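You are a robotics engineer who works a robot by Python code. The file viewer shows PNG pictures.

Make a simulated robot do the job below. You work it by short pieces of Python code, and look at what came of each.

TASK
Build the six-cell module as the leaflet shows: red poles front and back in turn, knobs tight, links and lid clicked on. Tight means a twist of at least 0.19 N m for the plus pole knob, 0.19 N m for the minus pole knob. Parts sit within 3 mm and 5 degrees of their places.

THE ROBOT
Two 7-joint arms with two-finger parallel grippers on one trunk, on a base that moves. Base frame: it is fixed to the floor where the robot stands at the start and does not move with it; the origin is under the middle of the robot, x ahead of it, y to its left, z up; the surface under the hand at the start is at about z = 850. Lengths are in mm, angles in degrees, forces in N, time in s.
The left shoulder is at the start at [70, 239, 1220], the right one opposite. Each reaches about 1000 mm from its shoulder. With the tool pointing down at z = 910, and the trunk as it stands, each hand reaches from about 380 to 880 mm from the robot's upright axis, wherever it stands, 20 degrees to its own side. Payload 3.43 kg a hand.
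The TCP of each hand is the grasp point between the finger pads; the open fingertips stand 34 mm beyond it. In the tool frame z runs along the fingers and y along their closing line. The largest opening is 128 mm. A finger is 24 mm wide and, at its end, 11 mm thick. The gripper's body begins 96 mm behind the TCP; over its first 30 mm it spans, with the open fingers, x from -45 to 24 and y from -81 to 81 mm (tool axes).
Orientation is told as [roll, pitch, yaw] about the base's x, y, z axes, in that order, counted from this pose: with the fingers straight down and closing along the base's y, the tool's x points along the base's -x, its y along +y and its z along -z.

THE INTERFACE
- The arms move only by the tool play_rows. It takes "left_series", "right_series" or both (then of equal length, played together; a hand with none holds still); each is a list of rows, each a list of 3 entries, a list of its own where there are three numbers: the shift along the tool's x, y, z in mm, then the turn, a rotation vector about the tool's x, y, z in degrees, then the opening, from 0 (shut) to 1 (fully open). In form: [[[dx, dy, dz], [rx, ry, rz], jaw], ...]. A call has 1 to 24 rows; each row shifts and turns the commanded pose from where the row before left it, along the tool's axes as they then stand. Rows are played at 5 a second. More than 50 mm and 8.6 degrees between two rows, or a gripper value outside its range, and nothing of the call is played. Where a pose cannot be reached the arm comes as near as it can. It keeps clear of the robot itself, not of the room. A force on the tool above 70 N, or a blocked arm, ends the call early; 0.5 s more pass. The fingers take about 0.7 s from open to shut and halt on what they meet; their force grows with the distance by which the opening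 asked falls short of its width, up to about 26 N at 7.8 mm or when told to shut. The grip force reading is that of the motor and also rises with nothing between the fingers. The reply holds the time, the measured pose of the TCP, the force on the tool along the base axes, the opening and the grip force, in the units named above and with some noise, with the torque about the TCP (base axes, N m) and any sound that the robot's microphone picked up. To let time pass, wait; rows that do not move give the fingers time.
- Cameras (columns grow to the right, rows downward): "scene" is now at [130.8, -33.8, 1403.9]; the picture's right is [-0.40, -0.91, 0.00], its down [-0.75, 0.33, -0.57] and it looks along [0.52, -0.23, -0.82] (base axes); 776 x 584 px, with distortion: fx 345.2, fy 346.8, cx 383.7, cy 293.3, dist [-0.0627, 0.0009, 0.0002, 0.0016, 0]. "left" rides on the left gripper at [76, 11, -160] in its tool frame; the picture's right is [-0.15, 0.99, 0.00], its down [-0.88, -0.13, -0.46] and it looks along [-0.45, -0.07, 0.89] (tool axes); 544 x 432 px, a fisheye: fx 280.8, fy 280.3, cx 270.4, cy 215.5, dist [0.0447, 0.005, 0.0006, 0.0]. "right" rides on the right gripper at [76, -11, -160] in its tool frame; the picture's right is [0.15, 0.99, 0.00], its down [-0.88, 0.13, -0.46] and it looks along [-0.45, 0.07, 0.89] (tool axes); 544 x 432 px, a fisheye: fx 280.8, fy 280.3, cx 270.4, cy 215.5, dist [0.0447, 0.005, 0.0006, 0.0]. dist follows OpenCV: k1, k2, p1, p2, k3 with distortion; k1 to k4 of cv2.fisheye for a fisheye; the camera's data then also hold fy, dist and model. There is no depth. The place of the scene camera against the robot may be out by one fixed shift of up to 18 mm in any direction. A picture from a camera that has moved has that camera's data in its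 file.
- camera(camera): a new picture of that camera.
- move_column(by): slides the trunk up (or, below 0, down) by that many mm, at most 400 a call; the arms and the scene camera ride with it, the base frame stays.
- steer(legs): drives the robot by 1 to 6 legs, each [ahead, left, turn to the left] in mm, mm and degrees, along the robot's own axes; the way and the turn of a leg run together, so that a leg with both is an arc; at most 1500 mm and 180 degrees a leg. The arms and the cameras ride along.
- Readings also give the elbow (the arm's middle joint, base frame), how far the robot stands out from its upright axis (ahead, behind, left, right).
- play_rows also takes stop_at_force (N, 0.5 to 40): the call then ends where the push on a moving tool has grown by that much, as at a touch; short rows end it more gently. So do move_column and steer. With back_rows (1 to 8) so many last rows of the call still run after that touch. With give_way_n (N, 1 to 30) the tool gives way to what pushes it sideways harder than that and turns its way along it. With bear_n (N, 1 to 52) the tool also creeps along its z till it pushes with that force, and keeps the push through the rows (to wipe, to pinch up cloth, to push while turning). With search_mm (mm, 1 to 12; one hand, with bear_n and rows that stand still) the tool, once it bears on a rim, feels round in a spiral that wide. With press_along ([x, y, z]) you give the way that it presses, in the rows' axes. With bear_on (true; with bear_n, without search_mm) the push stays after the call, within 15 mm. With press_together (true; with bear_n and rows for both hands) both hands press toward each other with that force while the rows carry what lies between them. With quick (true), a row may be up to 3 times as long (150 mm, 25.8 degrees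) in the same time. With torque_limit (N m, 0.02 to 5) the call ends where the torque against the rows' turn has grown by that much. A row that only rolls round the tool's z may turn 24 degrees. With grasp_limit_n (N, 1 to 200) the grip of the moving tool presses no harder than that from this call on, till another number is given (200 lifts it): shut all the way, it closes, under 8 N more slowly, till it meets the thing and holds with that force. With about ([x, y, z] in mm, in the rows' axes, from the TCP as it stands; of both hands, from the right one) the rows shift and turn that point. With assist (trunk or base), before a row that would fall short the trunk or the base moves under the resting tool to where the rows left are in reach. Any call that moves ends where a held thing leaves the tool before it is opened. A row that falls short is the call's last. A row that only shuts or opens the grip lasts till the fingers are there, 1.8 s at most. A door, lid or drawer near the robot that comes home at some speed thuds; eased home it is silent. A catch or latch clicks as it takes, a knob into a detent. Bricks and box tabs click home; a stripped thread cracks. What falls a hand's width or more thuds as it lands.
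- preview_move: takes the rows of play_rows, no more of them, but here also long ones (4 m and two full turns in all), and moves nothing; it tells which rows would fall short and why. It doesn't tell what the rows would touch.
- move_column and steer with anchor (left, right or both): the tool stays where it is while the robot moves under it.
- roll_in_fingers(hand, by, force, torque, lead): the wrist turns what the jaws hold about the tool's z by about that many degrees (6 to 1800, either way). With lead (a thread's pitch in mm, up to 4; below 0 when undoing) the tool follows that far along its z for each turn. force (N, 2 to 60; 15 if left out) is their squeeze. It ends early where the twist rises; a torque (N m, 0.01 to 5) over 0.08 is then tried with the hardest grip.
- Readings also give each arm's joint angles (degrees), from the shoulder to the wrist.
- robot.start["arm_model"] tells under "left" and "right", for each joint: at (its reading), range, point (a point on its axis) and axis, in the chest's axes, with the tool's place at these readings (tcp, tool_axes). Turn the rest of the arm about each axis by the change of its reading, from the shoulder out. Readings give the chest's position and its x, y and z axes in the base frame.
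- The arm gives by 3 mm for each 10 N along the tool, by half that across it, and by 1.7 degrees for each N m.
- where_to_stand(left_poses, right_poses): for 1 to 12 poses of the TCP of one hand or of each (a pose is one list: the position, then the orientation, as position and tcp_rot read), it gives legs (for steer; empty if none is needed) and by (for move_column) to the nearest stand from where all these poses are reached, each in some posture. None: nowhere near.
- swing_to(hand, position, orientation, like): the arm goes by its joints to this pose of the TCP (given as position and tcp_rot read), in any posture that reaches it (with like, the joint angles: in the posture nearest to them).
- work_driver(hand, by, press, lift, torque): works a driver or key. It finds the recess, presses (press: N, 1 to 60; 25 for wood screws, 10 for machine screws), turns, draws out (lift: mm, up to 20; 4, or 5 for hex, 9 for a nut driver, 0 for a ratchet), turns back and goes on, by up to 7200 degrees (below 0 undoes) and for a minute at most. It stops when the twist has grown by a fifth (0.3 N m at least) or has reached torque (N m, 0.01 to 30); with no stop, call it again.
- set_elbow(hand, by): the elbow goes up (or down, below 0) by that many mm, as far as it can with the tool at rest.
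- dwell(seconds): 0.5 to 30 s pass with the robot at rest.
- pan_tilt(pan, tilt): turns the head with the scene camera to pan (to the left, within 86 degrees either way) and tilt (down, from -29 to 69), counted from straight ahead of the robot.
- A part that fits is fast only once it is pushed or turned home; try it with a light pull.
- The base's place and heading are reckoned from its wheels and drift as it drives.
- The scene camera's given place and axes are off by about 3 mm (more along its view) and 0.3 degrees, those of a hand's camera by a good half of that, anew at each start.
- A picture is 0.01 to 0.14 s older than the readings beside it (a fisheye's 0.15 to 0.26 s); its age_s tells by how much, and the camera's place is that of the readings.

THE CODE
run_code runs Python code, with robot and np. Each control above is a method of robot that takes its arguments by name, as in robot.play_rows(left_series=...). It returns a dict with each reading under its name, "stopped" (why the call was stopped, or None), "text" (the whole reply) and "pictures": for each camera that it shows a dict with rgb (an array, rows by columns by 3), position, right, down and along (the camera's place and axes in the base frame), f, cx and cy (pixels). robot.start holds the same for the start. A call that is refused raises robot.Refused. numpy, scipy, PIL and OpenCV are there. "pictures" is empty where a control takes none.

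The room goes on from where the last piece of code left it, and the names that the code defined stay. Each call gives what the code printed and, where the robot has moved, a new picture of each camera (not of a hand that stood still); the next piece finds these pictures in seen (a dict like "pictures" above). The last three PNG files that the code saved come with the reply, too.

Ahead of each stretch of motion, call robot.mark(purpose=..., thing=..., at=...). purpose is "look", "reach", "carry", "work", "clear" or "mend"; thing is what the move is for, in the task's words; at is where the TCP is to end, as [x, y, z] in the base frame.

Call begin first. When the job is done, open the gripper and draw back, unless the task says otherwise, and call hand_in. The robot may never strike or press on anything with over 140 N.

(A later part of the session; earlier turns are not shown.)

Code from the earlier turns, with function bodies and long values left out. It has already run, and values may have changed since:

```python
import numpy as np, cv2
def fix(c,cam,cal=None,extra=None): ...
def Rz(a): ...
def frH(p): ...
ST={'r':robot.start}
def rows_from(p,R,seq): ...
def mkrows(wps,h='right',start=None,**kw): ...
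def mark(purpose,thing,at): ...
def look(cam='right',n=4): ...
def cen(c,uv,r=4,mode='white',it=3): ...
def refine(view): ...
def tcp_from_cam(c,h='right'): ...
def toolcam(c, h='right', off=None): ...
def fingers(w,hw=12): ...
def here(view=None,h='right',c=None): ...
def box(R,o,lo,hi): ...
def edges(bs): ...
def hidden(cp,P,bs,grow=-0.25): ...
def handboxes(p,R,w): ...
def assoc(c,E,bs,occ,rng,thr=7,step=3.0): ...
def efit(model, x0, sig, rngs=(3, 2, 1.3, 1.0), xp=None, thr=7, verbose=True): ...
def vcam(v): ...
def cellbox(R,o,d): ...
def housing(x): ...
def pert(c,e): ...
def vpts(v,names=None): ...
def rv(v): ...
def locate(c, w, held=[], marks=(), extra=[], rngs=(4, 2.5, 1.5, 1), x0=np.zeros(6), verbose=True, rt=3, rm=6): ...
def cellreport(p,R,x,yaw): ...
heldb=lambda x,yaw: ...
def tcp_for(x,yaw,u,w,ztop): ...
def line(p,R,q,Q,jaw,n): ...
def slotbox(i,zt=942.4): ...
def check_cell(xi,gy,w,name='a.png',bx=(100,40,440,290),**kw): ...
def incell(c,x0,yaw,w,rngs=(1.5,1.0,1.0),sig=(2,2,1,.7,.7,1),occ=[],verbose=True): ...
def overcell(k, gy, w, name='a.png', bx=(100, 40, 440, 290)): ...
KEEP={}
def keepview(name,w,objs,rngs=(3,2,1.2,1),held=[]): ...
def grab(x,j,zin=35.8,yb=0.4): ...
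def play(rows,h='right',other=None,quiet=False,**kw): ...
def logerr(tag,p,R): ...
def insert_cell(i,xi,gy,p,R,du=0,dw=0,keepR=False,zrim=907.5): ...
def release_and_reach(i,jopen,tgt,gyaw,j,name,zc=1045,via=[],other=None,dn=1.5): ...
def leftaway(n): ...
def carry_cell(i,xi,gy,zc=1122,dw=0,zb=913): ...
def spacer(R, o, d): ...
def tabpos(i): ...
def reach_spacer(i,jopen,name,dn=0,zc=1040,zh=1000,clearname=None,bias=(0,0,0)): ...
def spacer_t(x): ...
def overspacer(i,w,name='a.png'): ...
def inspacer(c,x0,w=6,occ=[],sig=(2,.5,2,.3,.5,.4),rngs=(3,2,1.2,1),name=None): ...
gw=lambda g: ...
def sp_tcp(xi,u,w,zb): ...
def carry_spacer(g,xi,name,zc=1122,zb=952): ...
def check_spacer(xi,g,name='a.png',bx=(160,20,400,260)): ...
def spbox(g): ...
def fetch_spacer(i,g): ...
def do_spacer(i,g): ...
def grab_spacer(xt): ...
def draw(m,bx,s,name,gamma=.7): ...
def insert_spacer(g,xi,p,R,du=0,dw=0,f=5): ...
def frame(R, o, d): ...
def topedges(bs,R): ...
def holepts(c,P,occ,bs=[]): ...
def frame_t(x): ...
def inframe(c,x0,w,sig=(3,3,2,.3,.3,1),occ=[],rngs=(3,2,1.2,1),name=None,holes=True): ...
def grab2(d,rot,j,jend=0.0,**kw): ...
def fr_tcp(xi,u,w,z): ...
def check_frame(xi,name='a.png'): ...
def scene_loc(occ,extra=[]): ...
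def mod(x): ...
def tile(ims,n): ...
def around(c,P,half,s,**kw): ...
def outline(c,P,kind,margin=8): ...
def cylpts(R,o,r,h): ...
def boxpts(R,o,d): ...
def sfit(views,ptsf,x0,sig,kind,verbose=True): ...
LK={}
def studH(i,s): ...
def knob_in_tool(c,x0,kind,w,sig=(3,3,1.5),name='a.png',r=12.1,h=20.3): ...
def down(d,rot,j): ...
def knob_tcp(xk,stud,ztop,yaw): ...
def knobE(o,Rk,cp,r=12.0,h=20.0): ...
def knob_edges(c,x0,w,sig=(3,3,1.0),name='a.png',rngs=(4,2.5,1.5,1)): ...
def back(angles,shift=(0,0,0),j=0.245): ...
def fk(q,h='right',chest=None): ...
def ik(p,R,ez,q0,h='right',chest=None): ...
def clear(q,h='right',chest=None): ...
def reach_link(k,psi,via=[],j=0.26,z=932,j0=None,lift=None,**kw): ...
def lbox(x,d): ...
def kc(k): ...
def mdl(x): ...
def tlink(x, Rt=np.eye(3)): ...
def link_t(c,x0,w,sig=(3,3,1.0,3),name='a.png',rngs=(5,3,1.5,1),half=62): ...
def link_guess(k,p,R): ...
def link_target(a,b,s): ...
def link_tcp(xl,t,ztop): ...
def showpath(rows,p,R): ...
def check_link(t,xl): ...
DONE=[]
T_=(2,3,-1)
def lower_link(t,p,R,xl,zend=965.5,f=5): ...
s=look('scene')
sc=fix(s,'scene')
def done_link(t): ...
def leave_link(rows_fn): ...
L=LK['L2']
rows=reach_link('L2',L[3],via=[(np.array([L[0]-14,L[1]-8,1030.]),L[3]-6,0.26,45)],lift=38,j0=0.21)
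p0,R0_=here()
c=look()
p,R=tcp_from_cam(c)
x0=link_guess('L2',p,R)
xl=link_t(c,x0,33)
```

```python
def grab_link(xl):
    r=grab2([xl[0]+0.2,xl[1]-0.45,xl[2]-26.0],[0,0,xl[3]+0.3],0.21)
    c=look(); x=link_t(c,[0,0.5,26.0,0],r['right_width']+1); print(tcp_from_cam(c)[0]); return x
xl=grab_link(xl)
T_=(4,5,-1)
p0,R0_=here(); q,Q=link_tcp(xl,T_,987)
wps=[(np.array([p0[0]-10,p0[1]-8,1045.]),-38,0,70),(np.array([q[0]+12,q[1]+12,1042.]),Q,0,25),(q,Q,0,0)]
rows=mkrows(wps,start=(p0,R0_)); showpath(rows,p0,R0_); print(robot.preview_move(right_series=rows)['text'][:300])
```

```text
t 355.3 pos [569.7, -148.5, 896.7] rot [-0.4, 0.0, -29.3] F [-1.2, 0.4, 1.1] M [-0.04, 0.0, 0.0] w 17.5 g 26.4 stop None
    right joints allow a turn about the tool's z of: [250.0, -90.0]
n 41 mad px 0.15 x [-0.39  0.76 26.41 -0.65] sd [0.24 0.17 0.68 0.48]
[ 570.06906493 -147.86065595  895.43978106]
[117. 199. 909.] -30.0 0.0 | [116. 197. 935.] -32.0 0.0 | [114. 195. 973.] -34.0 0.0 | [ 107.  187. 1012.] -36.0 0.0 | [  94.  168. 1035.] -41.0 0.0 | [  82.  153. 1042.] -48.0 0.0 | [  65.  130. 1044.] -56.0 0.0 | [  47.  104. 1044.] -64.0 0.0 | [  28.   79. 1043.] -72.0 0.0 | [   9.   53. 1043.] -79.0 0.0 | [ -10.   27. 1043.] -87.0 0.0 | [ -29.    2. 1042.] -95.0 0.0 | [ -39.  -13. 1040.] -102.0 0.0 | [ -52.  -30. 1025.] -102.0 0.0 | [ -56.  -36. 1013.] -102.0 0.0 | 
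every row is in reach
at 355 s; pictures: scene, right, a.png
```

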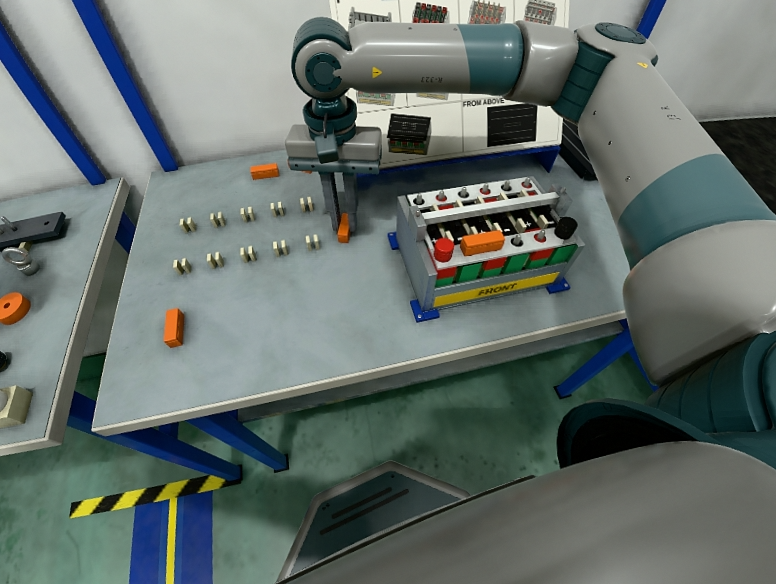

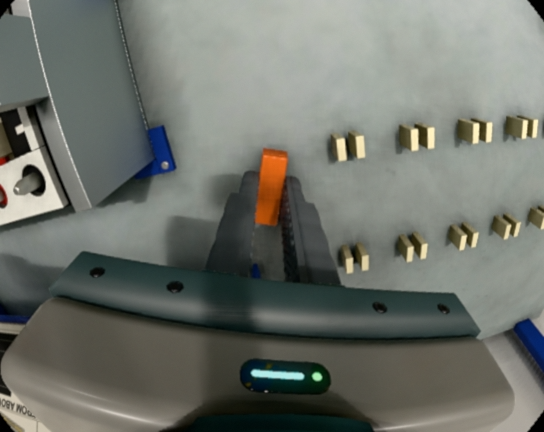

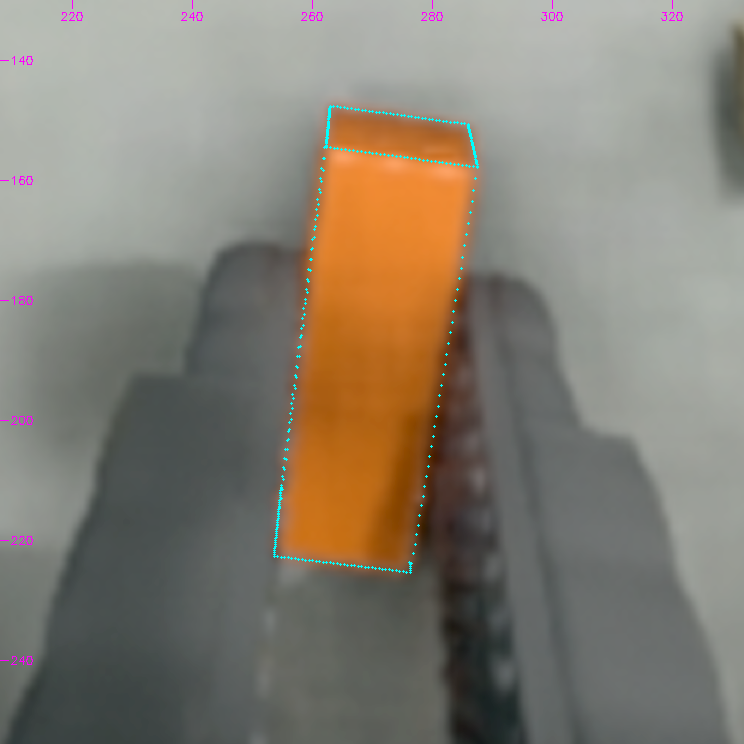

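```python
xl[3]=-0.3; xl[1]=0.6
q,Q=link_tcp(xl,T_,987)
wps=[(np.array([p0[0]-10,p0[1]-8,1045.]),-38,0,70),(np.array([q[0]+12,q[1]+12,1042.]),Q,0,25),(q,Q,0,0)]
rows=mkrows(wps,start=(p0,R0_))
mark('carry','link',[q[0],q[1],997])
r=play(rows); print(r['right_joint angles'])
p,R,xl2,m=check_link(T_,xl)
```

```text
t 359.6 pos [354.8, -350.3, 1012.1] rot [0.1, 0.3, -101.3] F [-0.2, -0.2, -1.1] M [0.01, -0.04, 0.0] w 17.5 g 26.6 stop None
    right joints allow a turn about the tool's z of: [180.0, -160.0]
[108.3, 74.7, -80.9, 140.5, -66.0, 102.4, -9.7]
n 37 mad px 0.21 x [-0.1   0.56 25.89 -0.37] sd [0.27 0.16 0.56 0.41]
n 1200 mad px 0.2 x [-0.24 -0.56 -0.39  0.01  0.06 -0.03] sd [0.19 0.24 0.13 0.06 0.04 0.03]
tcp [ 354.  -350.5 1011.2] [  -0.06    0.45 -101.36]
link top in H [-57.77 -38.25 985.3 ] off [-2.99 -2.2 ] yaw off 0.12
at 360 s; pictures: scene, right, a.png, b.png
```

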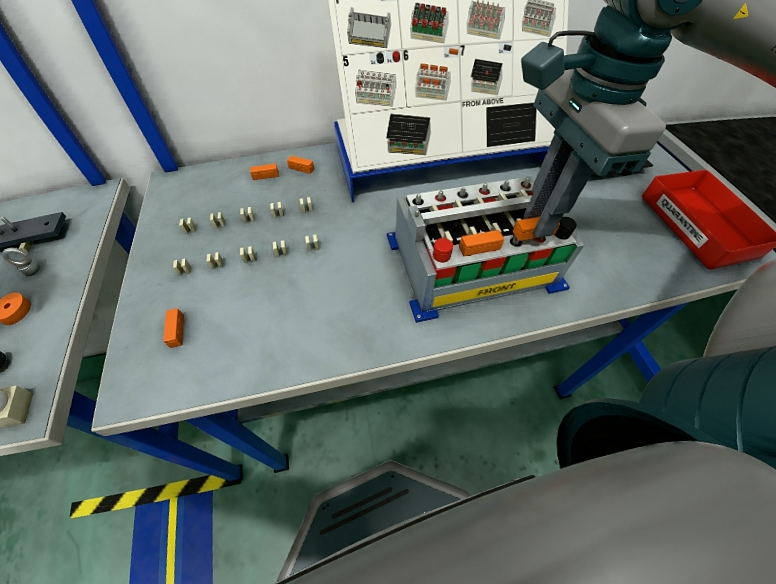

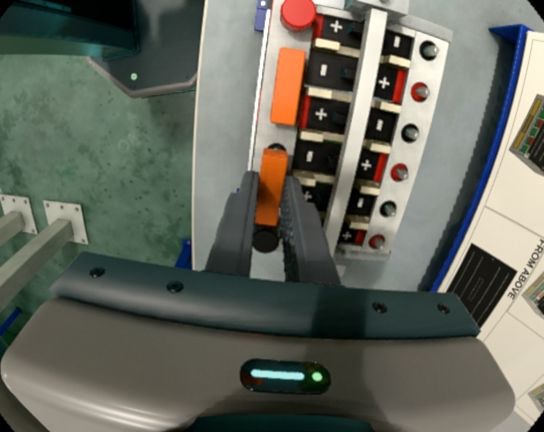

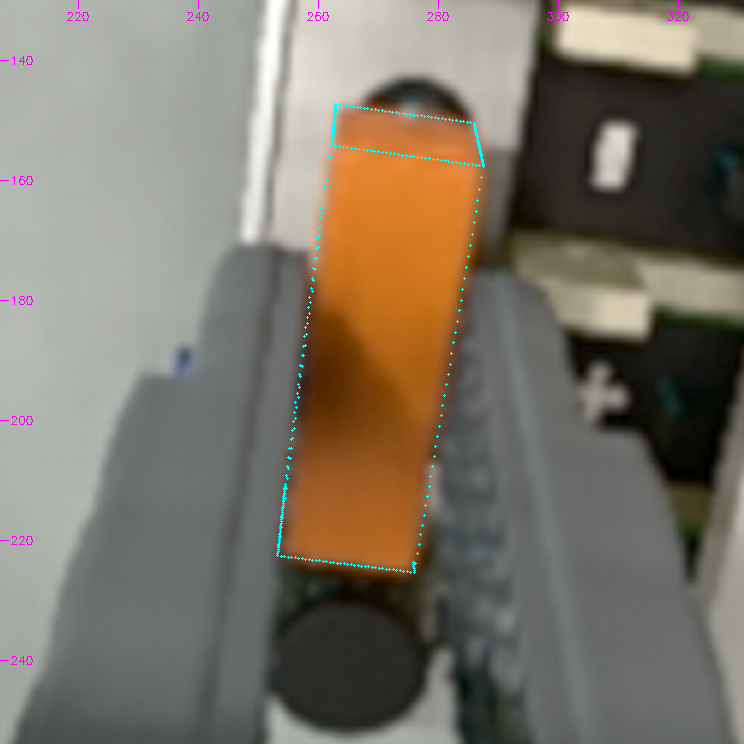

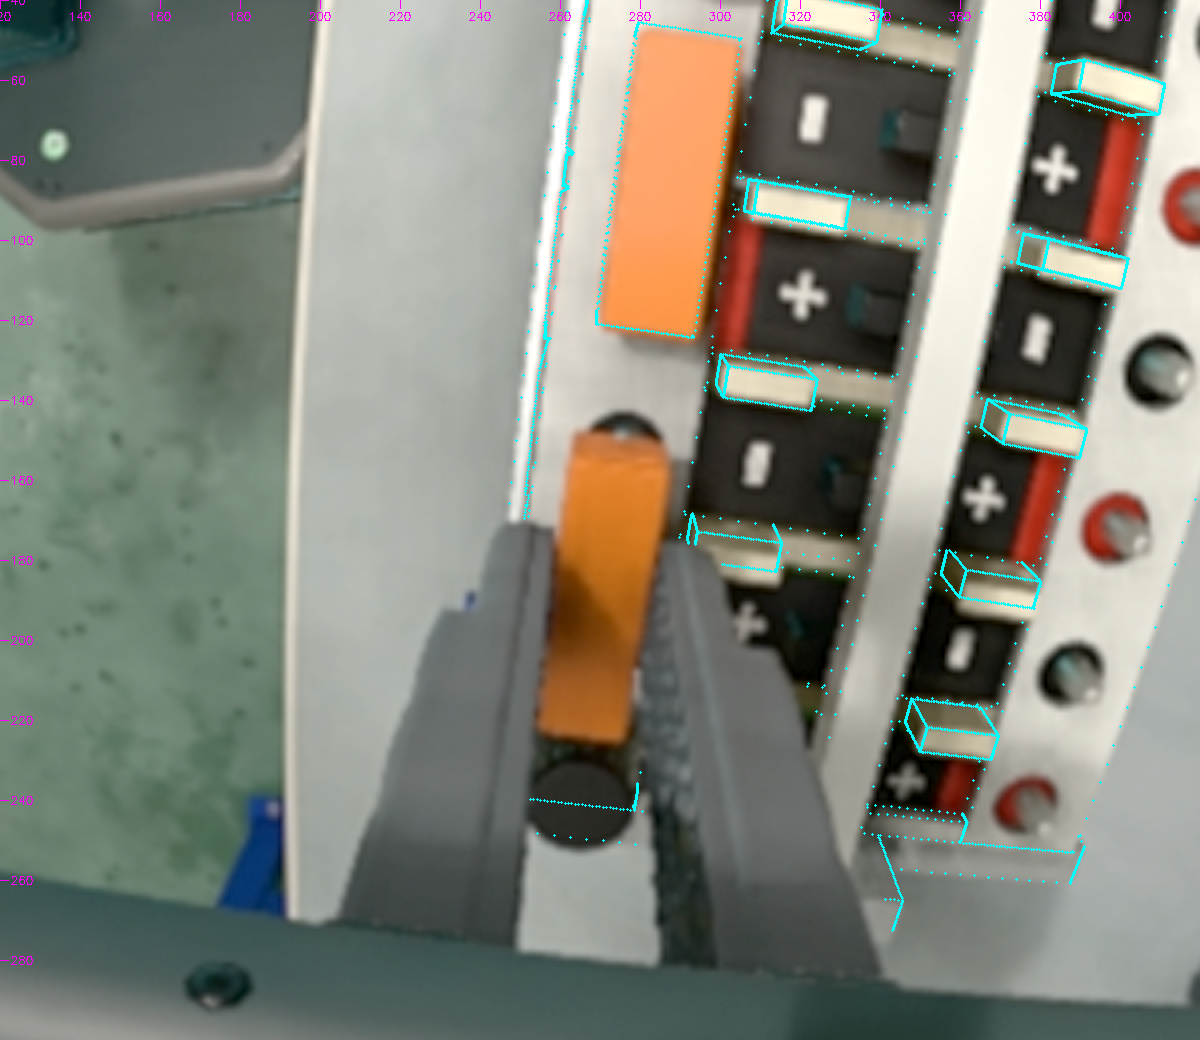

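```python
xl=(xl+xl2)/2
def align_link(t,p,R,xl,z=983.5):
    q,Q=link_tcp(xl,t,z); play(rows_from(p,R,line(p,R,q,Q,0.0,1)))
    return check_link(t,xl)
p,R,xl2,m=align_link(T_,p,R,xl)
```

```text
t 360.4 pos [358.1, -347.7, 1010.9] rot [0.4, -0.3, -101.3] F [0.2, 0.7, 0.0] M [-0.01, 0.03, 0.0] w 17.5 g 26.5 stop None
    right joints allow a turn about the tool's z of: [180.0, -160.0]
n 37 mad px 0.19 x [-0.18  0.66 25.76 -0.46] sd [0.26 0.17 0.55 0.47]
n 1252 mad px 0.22 x [ 0.85 -0.22  0.33 -0.07  0.07  0.01] sd [0.18 0.22 0.12 0.05 0.04 0.03]
tcp [ 357.6 -348.4 1009.3] [   0.21   -0.22 -101.37]
link top in H [-54.35 -35.9  983.59] off [0.43 0.15] yaw off 0.2
at 360 s; pictures: scene, right, a.png, b.png
```

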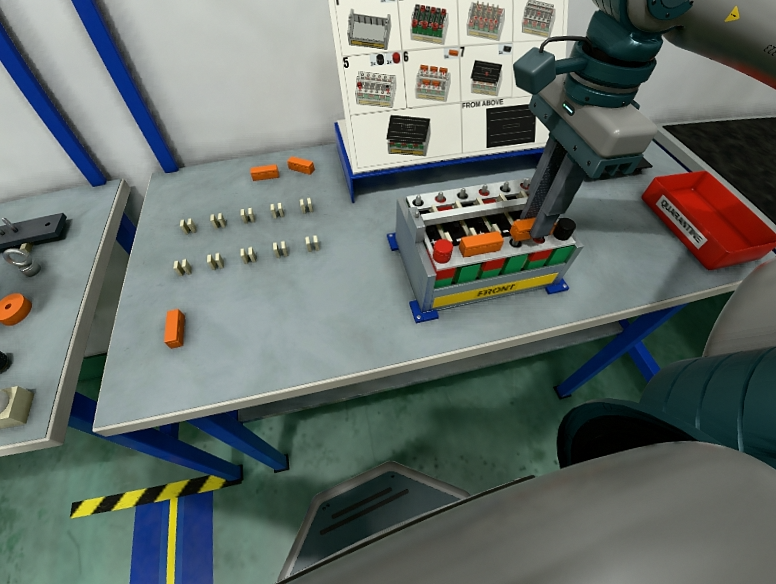

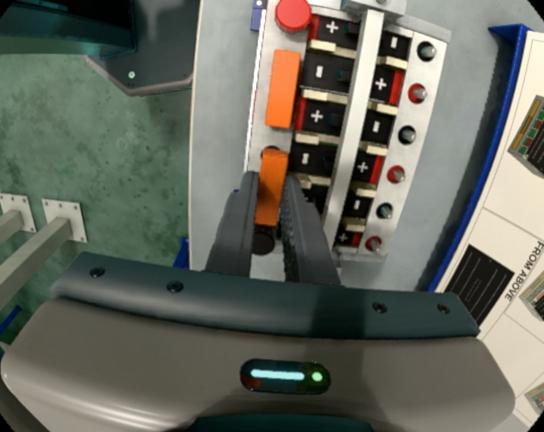

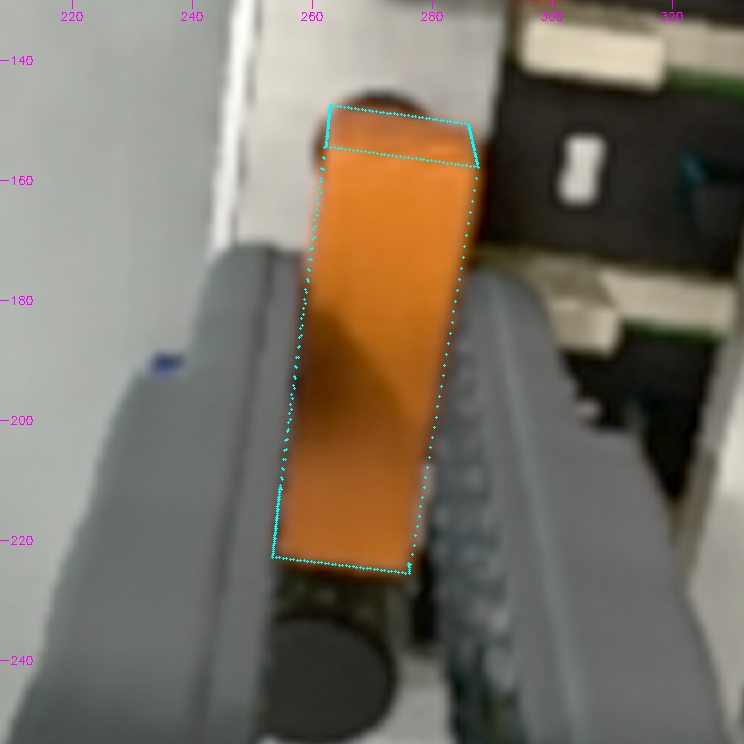

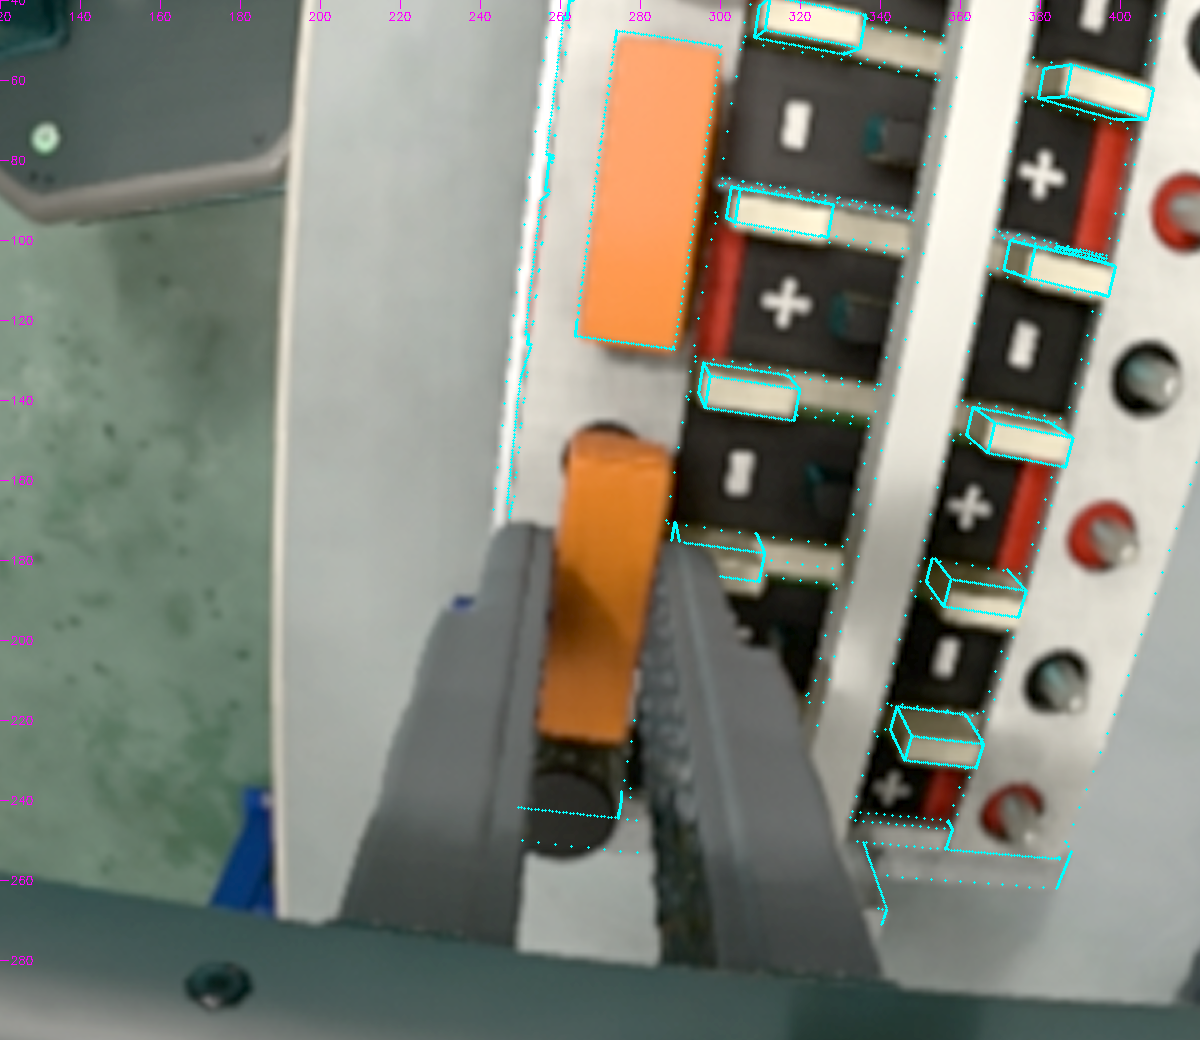

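```python
def lower_link(t,p,R,xl,zend=965.5,f=5):
    z0=(p+R@xl[:3])[2]; z1=min(z0-2,981.5); q,Q=link_tcp(xl,t,z1)
    seq=line(p,R,q,Q,0.0,1 if z0-z1<4 else 2); n=int(np.ceil((z1-zend)/2.7)); seq+=line(q,Q,q-[0,0,z1-zend],Q,0.0,n)
    return play(rows_from(p,R,seq),stop_at_force=f)
def press_pull(t,p):
    mark('work','link',[p[0],p[1],997])
    r=play([[[0,0,3.0],[0,0,0],0.0],[[0,0,3.0],[0,0,0],0.0]])
    fz=r['right_wrist_force'][2]; up=(fz+6)*0.37
    return play([[[0,0,-up*.55],[0,0,0],0.0],[[0,0,-up*.45],[0,0,0],0.0]])
r=lower_link(T_,p,R,xl)
if 'snap' in r['text']: r=press_pull(T_,p)
p,R,xl2,m=check_link(T_,xl)
```

```text
t 362.4 pos [356.9, -348.3, 998.3] rot [-0.4, -0.2, -101.7] F [-1.6, -1.9, -1.9] M [0.05, 0.12, 0.05] w 17.5 g 26.2 stop stopped in row 7 (right hand): the force on the tool changed by as much as was asked; the commanded pose now lies on the row's line, as far along as the tool got
    right joints allow a turn about the tool's z of: [180.0, -160.0] | heard: snap | stopped in row 7 (right hand): the force on the tool changed by as much as was asked; the commanded pose now lies on the row's line, as far along as the tool got
t 363.2 pos [356.9, -348.2, 998.2] rot [-0.3, -0.2, -101.8] F [-4.1, -4.1, 15.6] M [0.05, 0.17, -0.02] w 17.5 g 26.7 stop None
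    right joints allow a turn about the tool's z of: [180.0, -160.0]
t 363.8 pos [356.9, -348.3, 998.2] rot [-0.4, -0.2, -101.8] F [-4.7, -1.9, -4.9] M [0.02, 0.0, 0.03] w 17.5 g 26.5 stop None
    right joints allow a turn about the tool's z of: [180.0, -160.0]
n 38 mad px 0.16 x [-0.25  0.55 26.04 -0.39] sd [0.22 0.18 0.55 0.48]
n 1277 mad px 0.24 x [-0.66 -0.26  0.23  0.08  0.04 -0.02] sd [0.16 0.2  0.11 0.05 0.04 0.03]
tcp [ 357.4 -348.4  996.2] [  -0.45   -0.11 -101.79]
link top in H [-54.98 -35.95 970.2 ] off [-0.2  0.1] yaw off -0.28
at 364 s; pictures: scene, right, a.png, b.png
```

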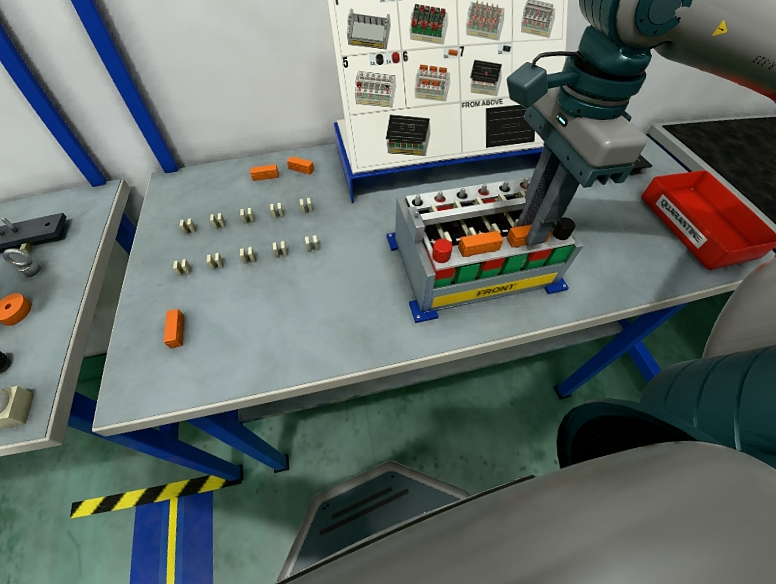

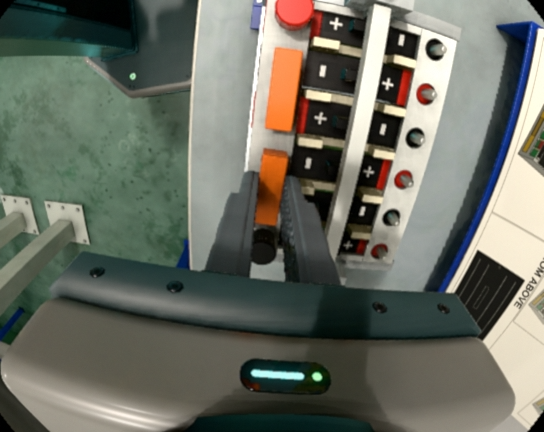

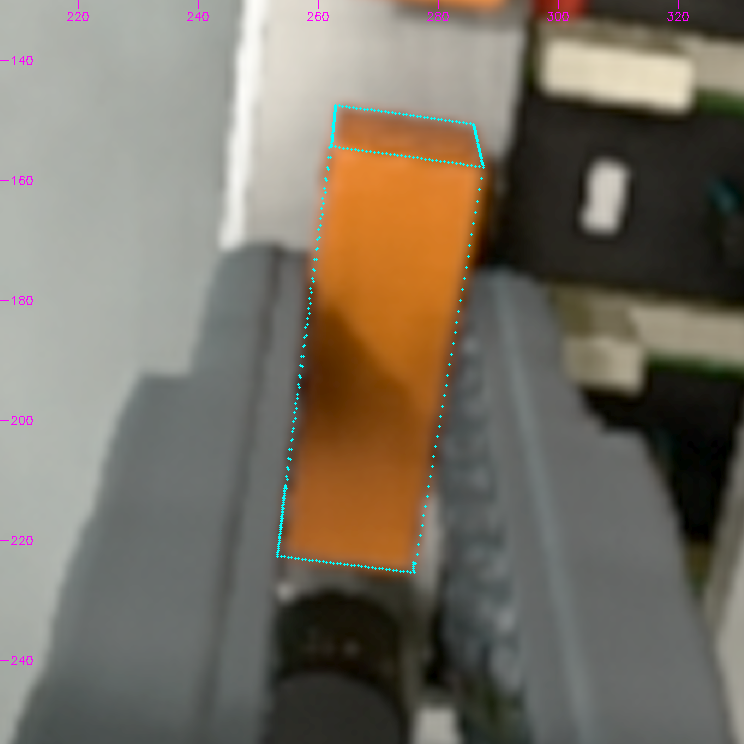

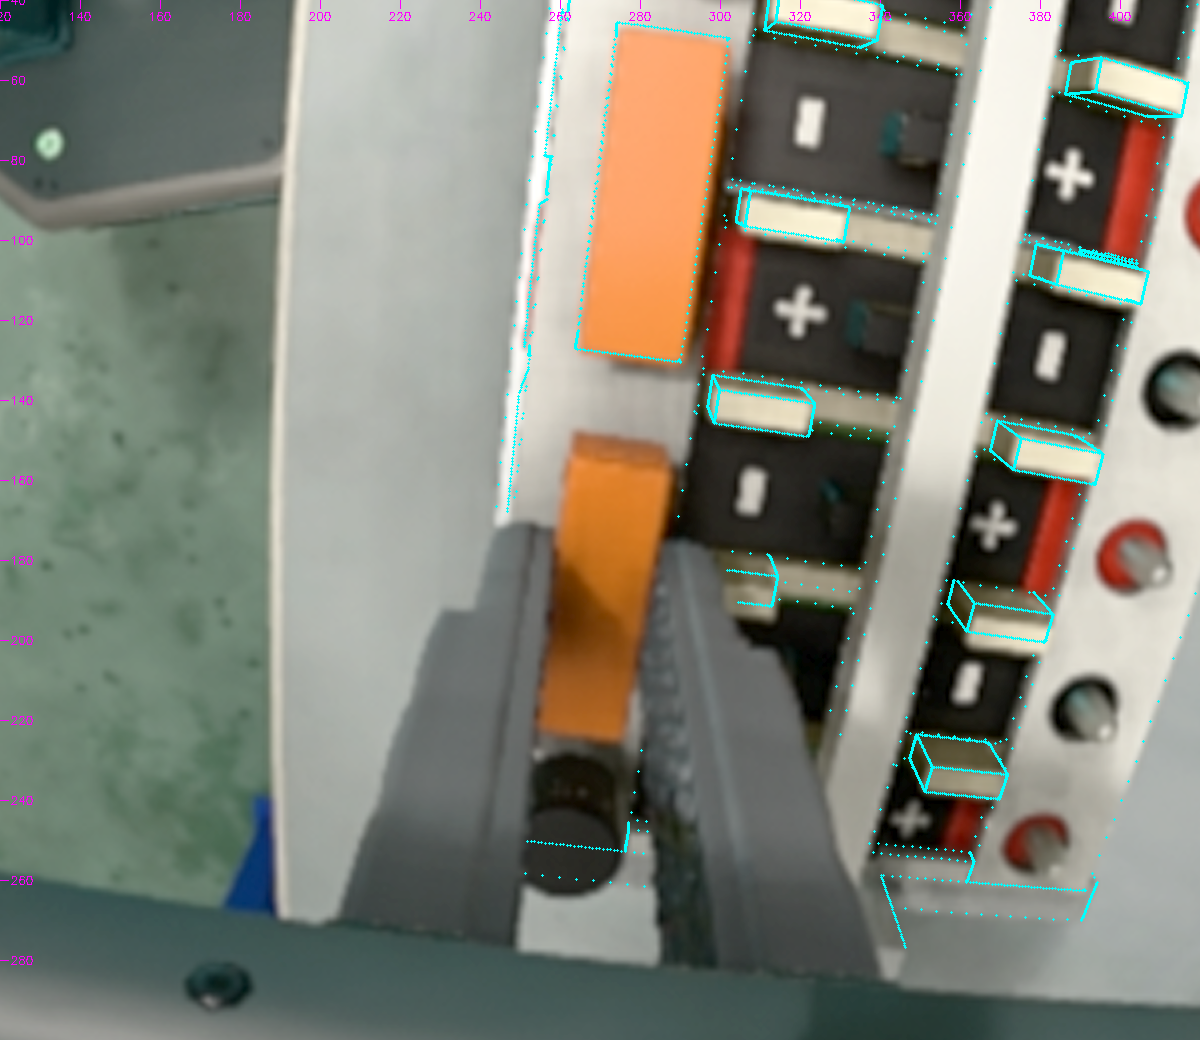

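```python
done_link(T_); leave_link(None)
for k in ('L1','L4','L5'): LK[k][2]=867.5
L=LK['L1']
rows=reach_link('L1',L[3],via=[(frH([-45,230,1030.]),-50,0.24,80),(np.array([L[0]-6,L[1]-25,965.]),L[3]-2,0.26,30)],lift=38,j0=0.21)
p0,R0_=here(); showpath(rows,p0,R0_); print(robot.preview_move(right_series=rows)['text'][:200])
mark('reach','link',[L[0],L[1],895])
r=play(rows)
c=look(); p,R=tcp_from_cam(c); x0=link_guess('L1',p,R); print(p,x0)
xl=link_t(c,x0,33)
```

```text
[ -55.  -36. 1010.] -102.0 0.21 | [ -54.  -25. 1032.] -102.0 0.21 | [ -53.   -0. 1034.] -95.0 0.21 | [ -52.   39. 1033.] -87.0 0.22 | [ -50.   79. 1032.] -79.0 0.22 | [ -49.  118. 1032.] -72.0 0.23 | [ -48.  158. 1031.] -64.0 0.23 | [ -46.  197. 1029.] -56.0 0.24 | [ -44.  234. 1024.] -49.0 0.24 | [ -41.  274. 1016.] -42.0 0.24 | [ -37.  313. 1006.] -36.0 0.25 | [-34. 352. 995.] -29.0 0.25 | [-30. 390. 984.] -22.0 0.25 | [-27. 429. 973.] -16.0 0.26 | [-24. 456. 960.] -10.0 0.26 | [-23. 475. 942.] -9.0 0.26 | [-23. 483. 932.] -9.0 0.26 | 
every row is in reach
t 370.2 pos [481.5, 157.5, 936.6] rot [-0.1, 0.0, -8.9] F [0.0, -0.6, 0.4] M [-0.01, -0.01, -0.01] w 33.4 g 0.1 stop None
    right joints allow a turn about the tool's z of: [250.0, -90.0]
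[482.3072971  155.71198549 935.90724714] [-0.25878845  0.25849546 68.40763226 -0.29691584]
n 70 mad px 0.14 x [-2.   -1.82 67.21 -0.4 ] sd [0.25 0.08 0.74 0.29]
at 370 s; pictures: scene, right, a.png
```

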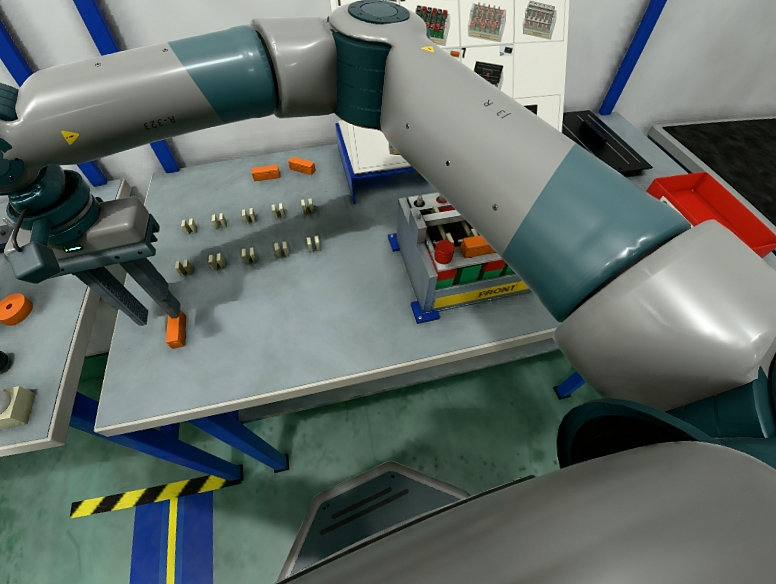

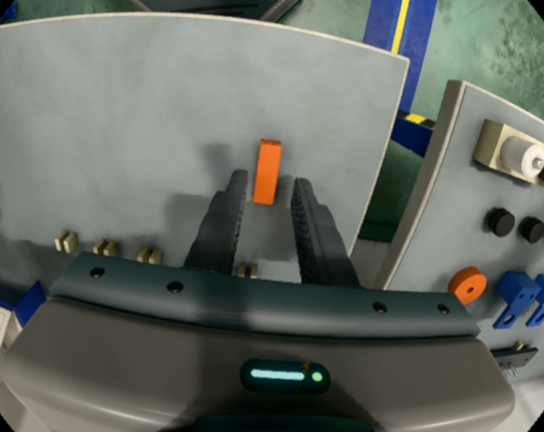

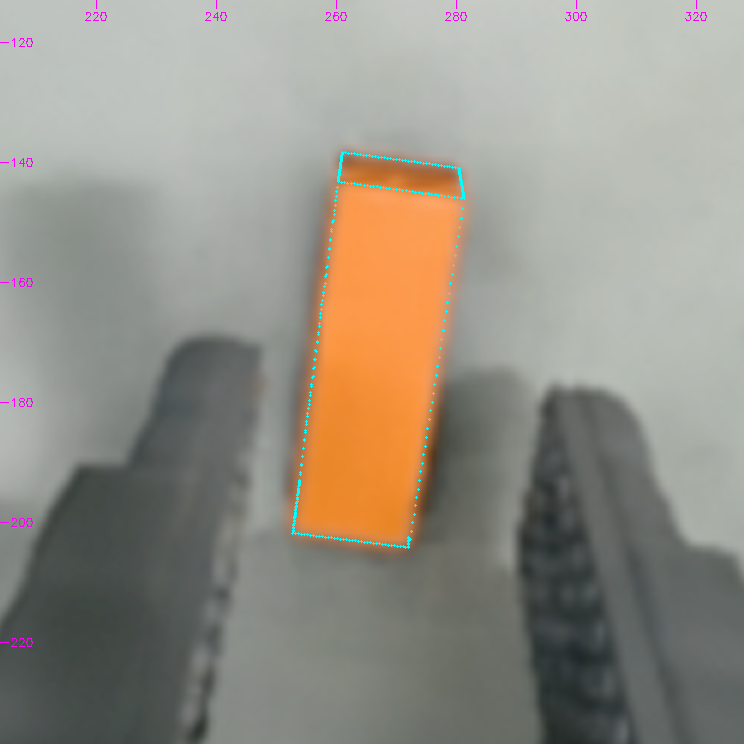

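```python
xl=grab_link(xl); xl[3]=-0.3; xl[1]=0.6
T_=(5,6,1)
p0,R0_=here(); q,Q=link_tcp(xl,T_,987)
wps=[(p0+[0,-4,50],-12,0,35),(frH([25,200,1045.]),-65,0,70),(np.array([q[0]+2,q[1]+22,1040.]),Q,0,25),(q,Q,0,0)]
rows=mkrows(wps,start=(p0,R0_)); showpath(rows,p0,R0_); print(len(rows),robot.preview_move(right_series=rows)['text'][:300]); print(ST['r']['right_elbow'])
```

```text
t 371.8 pos [483.6, 154.2, 895.3] rot [0.2, 0.0, -8.5] F [-0.2, -1.1, -0.6] M [-0.02, 0.01, 0.02] w 17.6 g 26.0 stop None
    right joints allow a turn about the tool's z of: [240.0, -90.0]
n 45 mad px 0.14 x [ 1.23  0.8  26.   -0.57] sd [0.24 0.16 0.74 0.53]
[483.03526069 154.0053971  895.17733739]
[-22. 480. 908.] -9.0 0.0 | [-21. 473. 934.] -11.0 0.0 | [-17. 453. 953.] -16.0 0.0 | [-12. 419. 966.] -23.0 0.0 | [ -5. 381. 980.] -30.0 0.0 | [  1. 343. 993.] -38.0 0.0 | [   7.  306. 1007.] -45.0 0.0 | [  14.  268. 1021.] -52.0 0.0 | [  20.  230. 1032.] -59.0 0.0 | [  25.  191. 1040.] -67.0 0.0 | [  30.  150. 1043.] -72.0 0.0 | [  35.  110. 1043.] -78.0 0.0 | [  39.   70. 1042.] -84.0 0.0 | [  44.   30. 1042.] -89.0 0.0 | [  48.  -11. 1041.] -95.0 0.0 | [  52.  -43. 1038.] -101.0 0.0 | [  54.  -65. 1023.] -101.0 0.0 | [  54.  -73. 1013.] -101.0 0.0 | 
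18 every row is in reach
[497.8, -185.3, 1127.0]
at 372 s; pictures: scene, right, a.png
```

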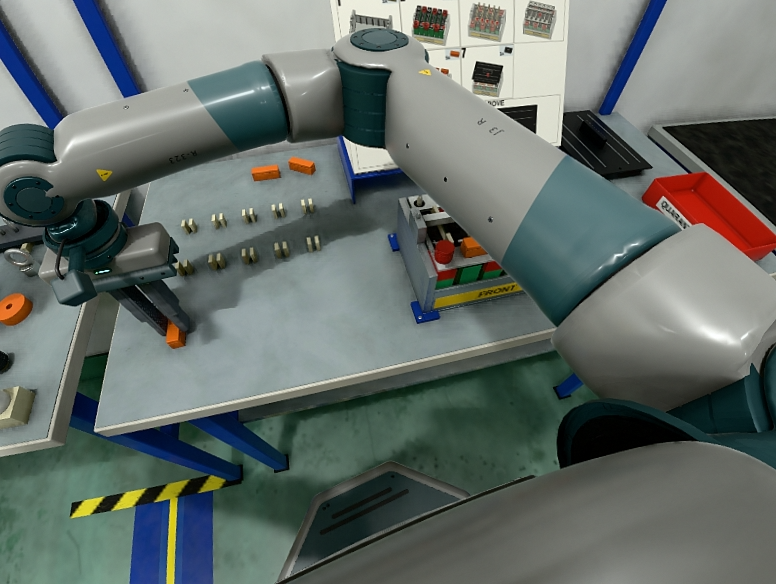

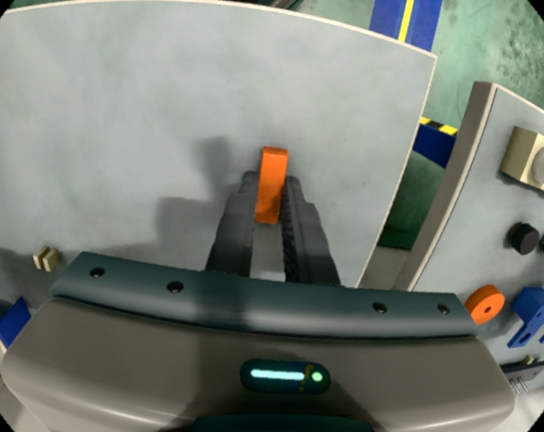

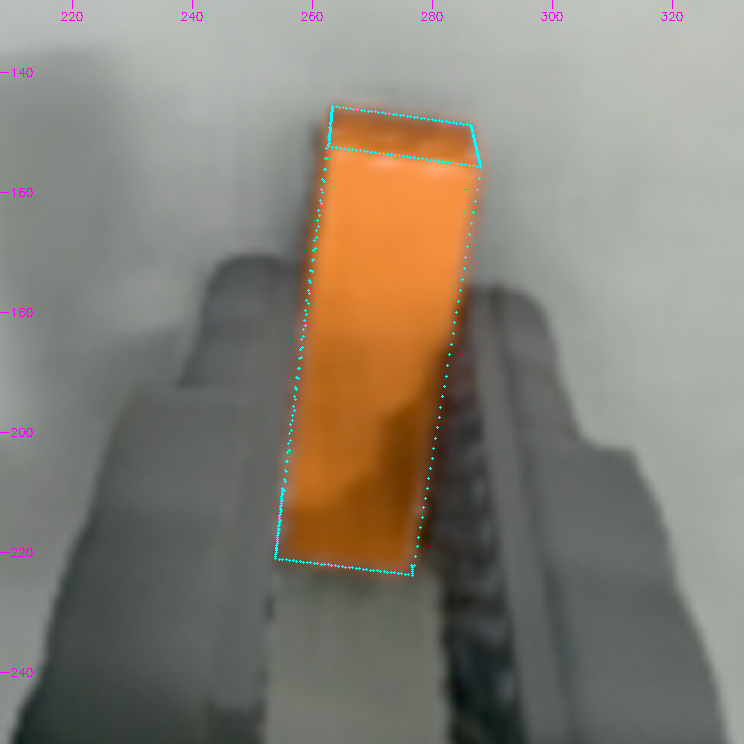

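```python
mark('carry','link',[q[0],q[1],997])
r=play(rows); print(r['right_joint angles'],r['right_elbow'])
p,R,xl2,m=check_link(T_,xl)
```

```text
t 376.6 pos [458.4, -403.0, 1013.1] rot [0.3, 0.2, -100.8] F [0.4, 0.9, -0.4] M [0.01, 0.01, 0.01] w 17.6 g 25.7 stop None
    right joints allow a turn about the tool's z of: [200.0, -140.0]
[104.6, 72.1, -83.5, 121.5, -75.6, 104.4, -27.8] [230.1, -637.3, 1158.4]
n 39 mad px 0.16 x [ 1.65  0.52 25.8  -0.46] sd [0.25 0.15 0.54 0.4 ]
n 1055 mad px 0.27 x [-1.39  1.12  0.51 -0.16  0.1   0.01] sd [0.24 0.25 0.15 0.06 0.06 0.04]
tcp [ 457.1 -405.4 1011.6] [   0.17    0.42 -100.81]
link top in H [ 53.62 -71.99 985.84] off [-1.44  0.03] yaw off 0.22
at 377 s; pictures: scene, right, a.png, b.png
```

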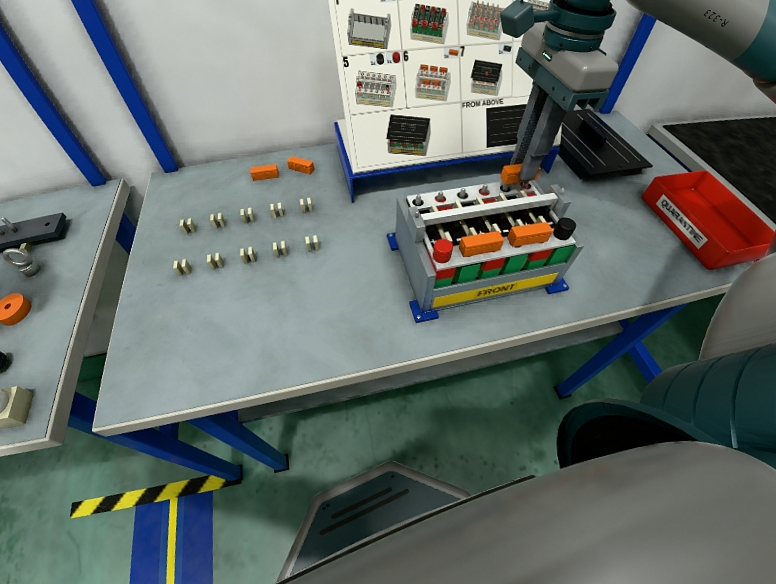

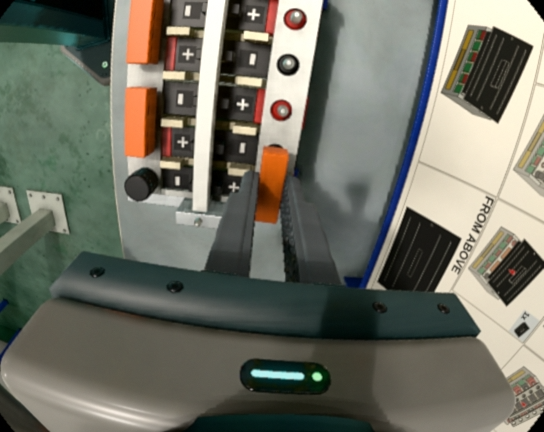

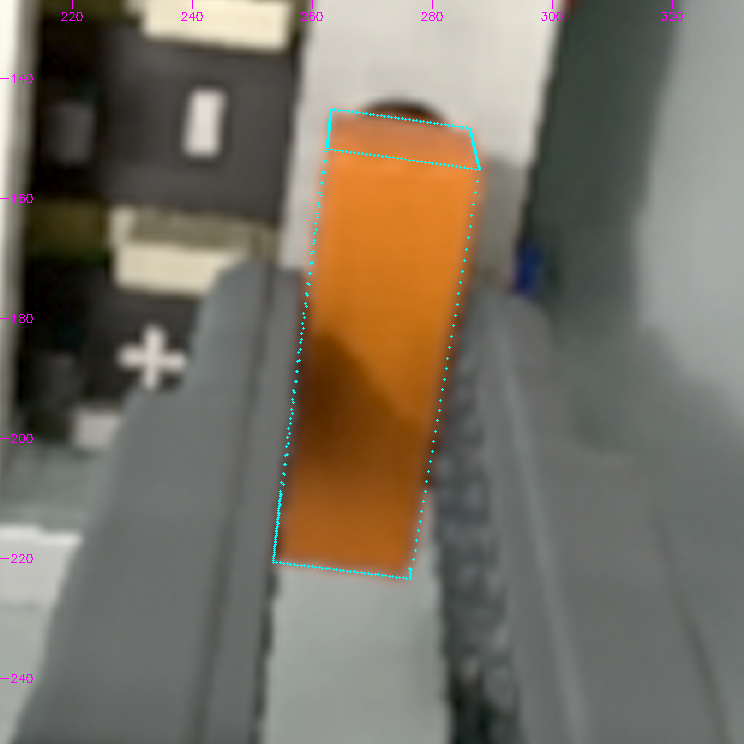

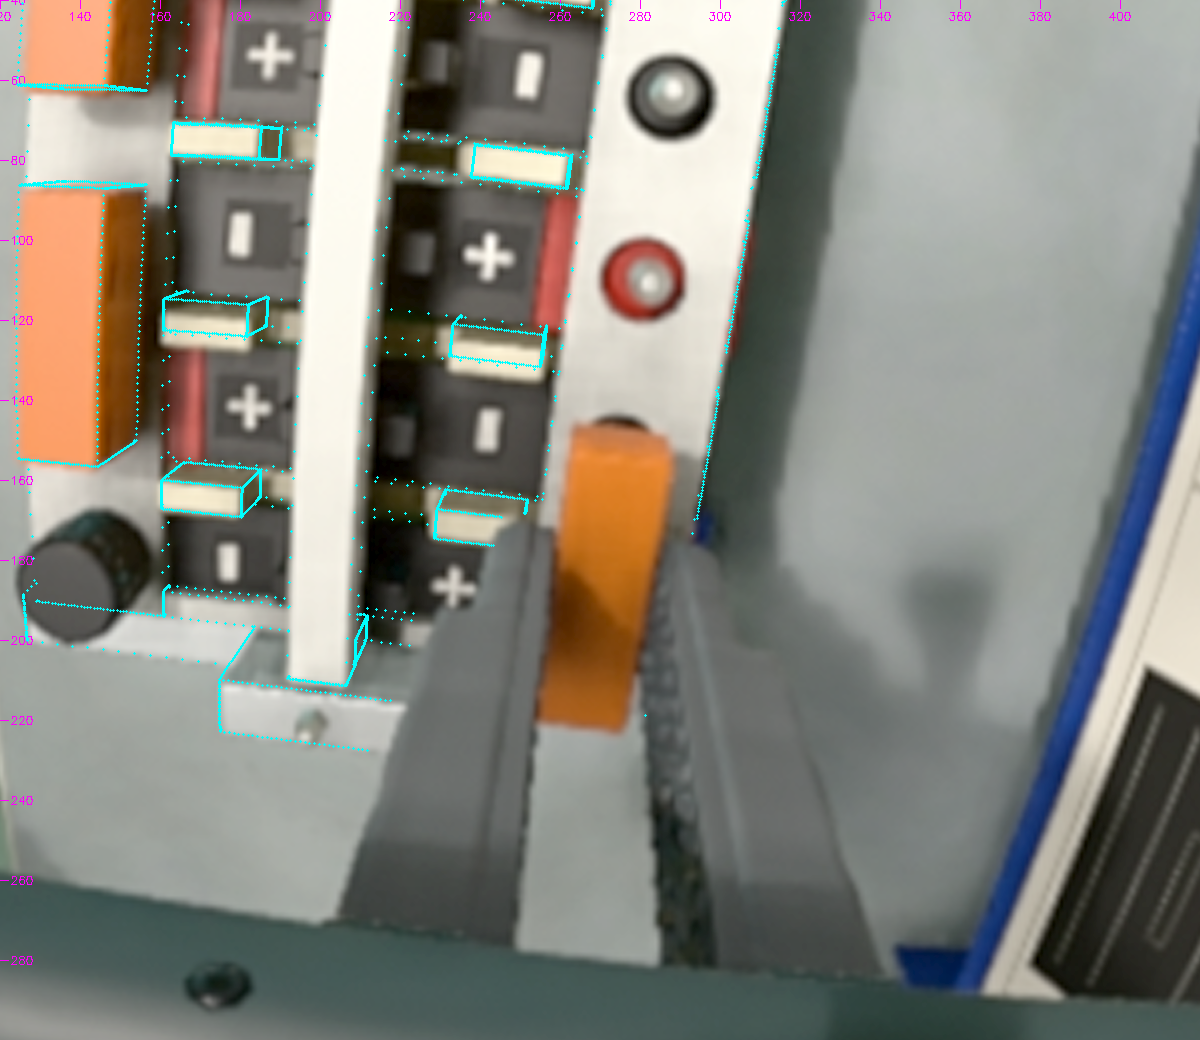

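```python
KEEP['overB56']=m['c']
xl=(xl+xl2)/2
r=lower_link(T_,p,R,xl)
if 'snap' in r['text']: r=press_pull(T_,p)
p,R,xl2,m=check_link(T_,xl); KEEP['atB56']=m['c']
```

```text
t 378.8 pos [459.9, -404.1, 997.5] rot [0.2, -0.2, -101.2] F [-1.2, -3.0, -0.9] M [0.06, 0.0, 0.02] w 17.6 g 26.0 stop stopped in row 8 (right hand): the force on the tool changed by as much as was asked; the commanded pose now lies on the row's line, as far along as the tool got
    right joints allow a turn about the tool's z of: [200.0, -140.0] | heard: snap | stopped in row 8 (right hand): the force on the tool changed by as much as was asked; the commanded pose now lies on the row's line, as far along as the tool got
t 379.4 pos [459.8, -404.2, 997.4] rot [0.2, -0.3, -101.3] F [-1.7, -6.1, 10.5] M [-0.06, 0.07, 0.04] w 17.6 g 26.0 stop None
    right joints allow a turn about the tool's z of: [200.0, -140.0]
t 380.0 pos [459.8, -404.1, 997.3] rot [0.2, -0.4, -101.4] F [-4.1, -2.3, -1.1] M [-0.01, 0.0, -0.01] w 17.6 g 26.3 stop None
    right joints allow a turn about the tool's z of: [200.0, -140.0]
n 42 mad px 0.14 x [ 1.4   0.58 25.97 -0.21] sd [0.23 0.17 0.56 0.46]
n 1052 mad px 0.29 x [-0.11  0.19  1.1  -0.34  0.06  0.01] sd [0.22 0.24 0.14 0.06 0.06 0.04]
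tcp [ 458.7 -405.8  994.8] [   0.05   -0.04 -101.33]
link top in H [ 55.29 -72.54 968.81] off [ 0.22 -0.52] yaw off -0.56
at 380 s; pictures: scene, right, a.png, b.png
```

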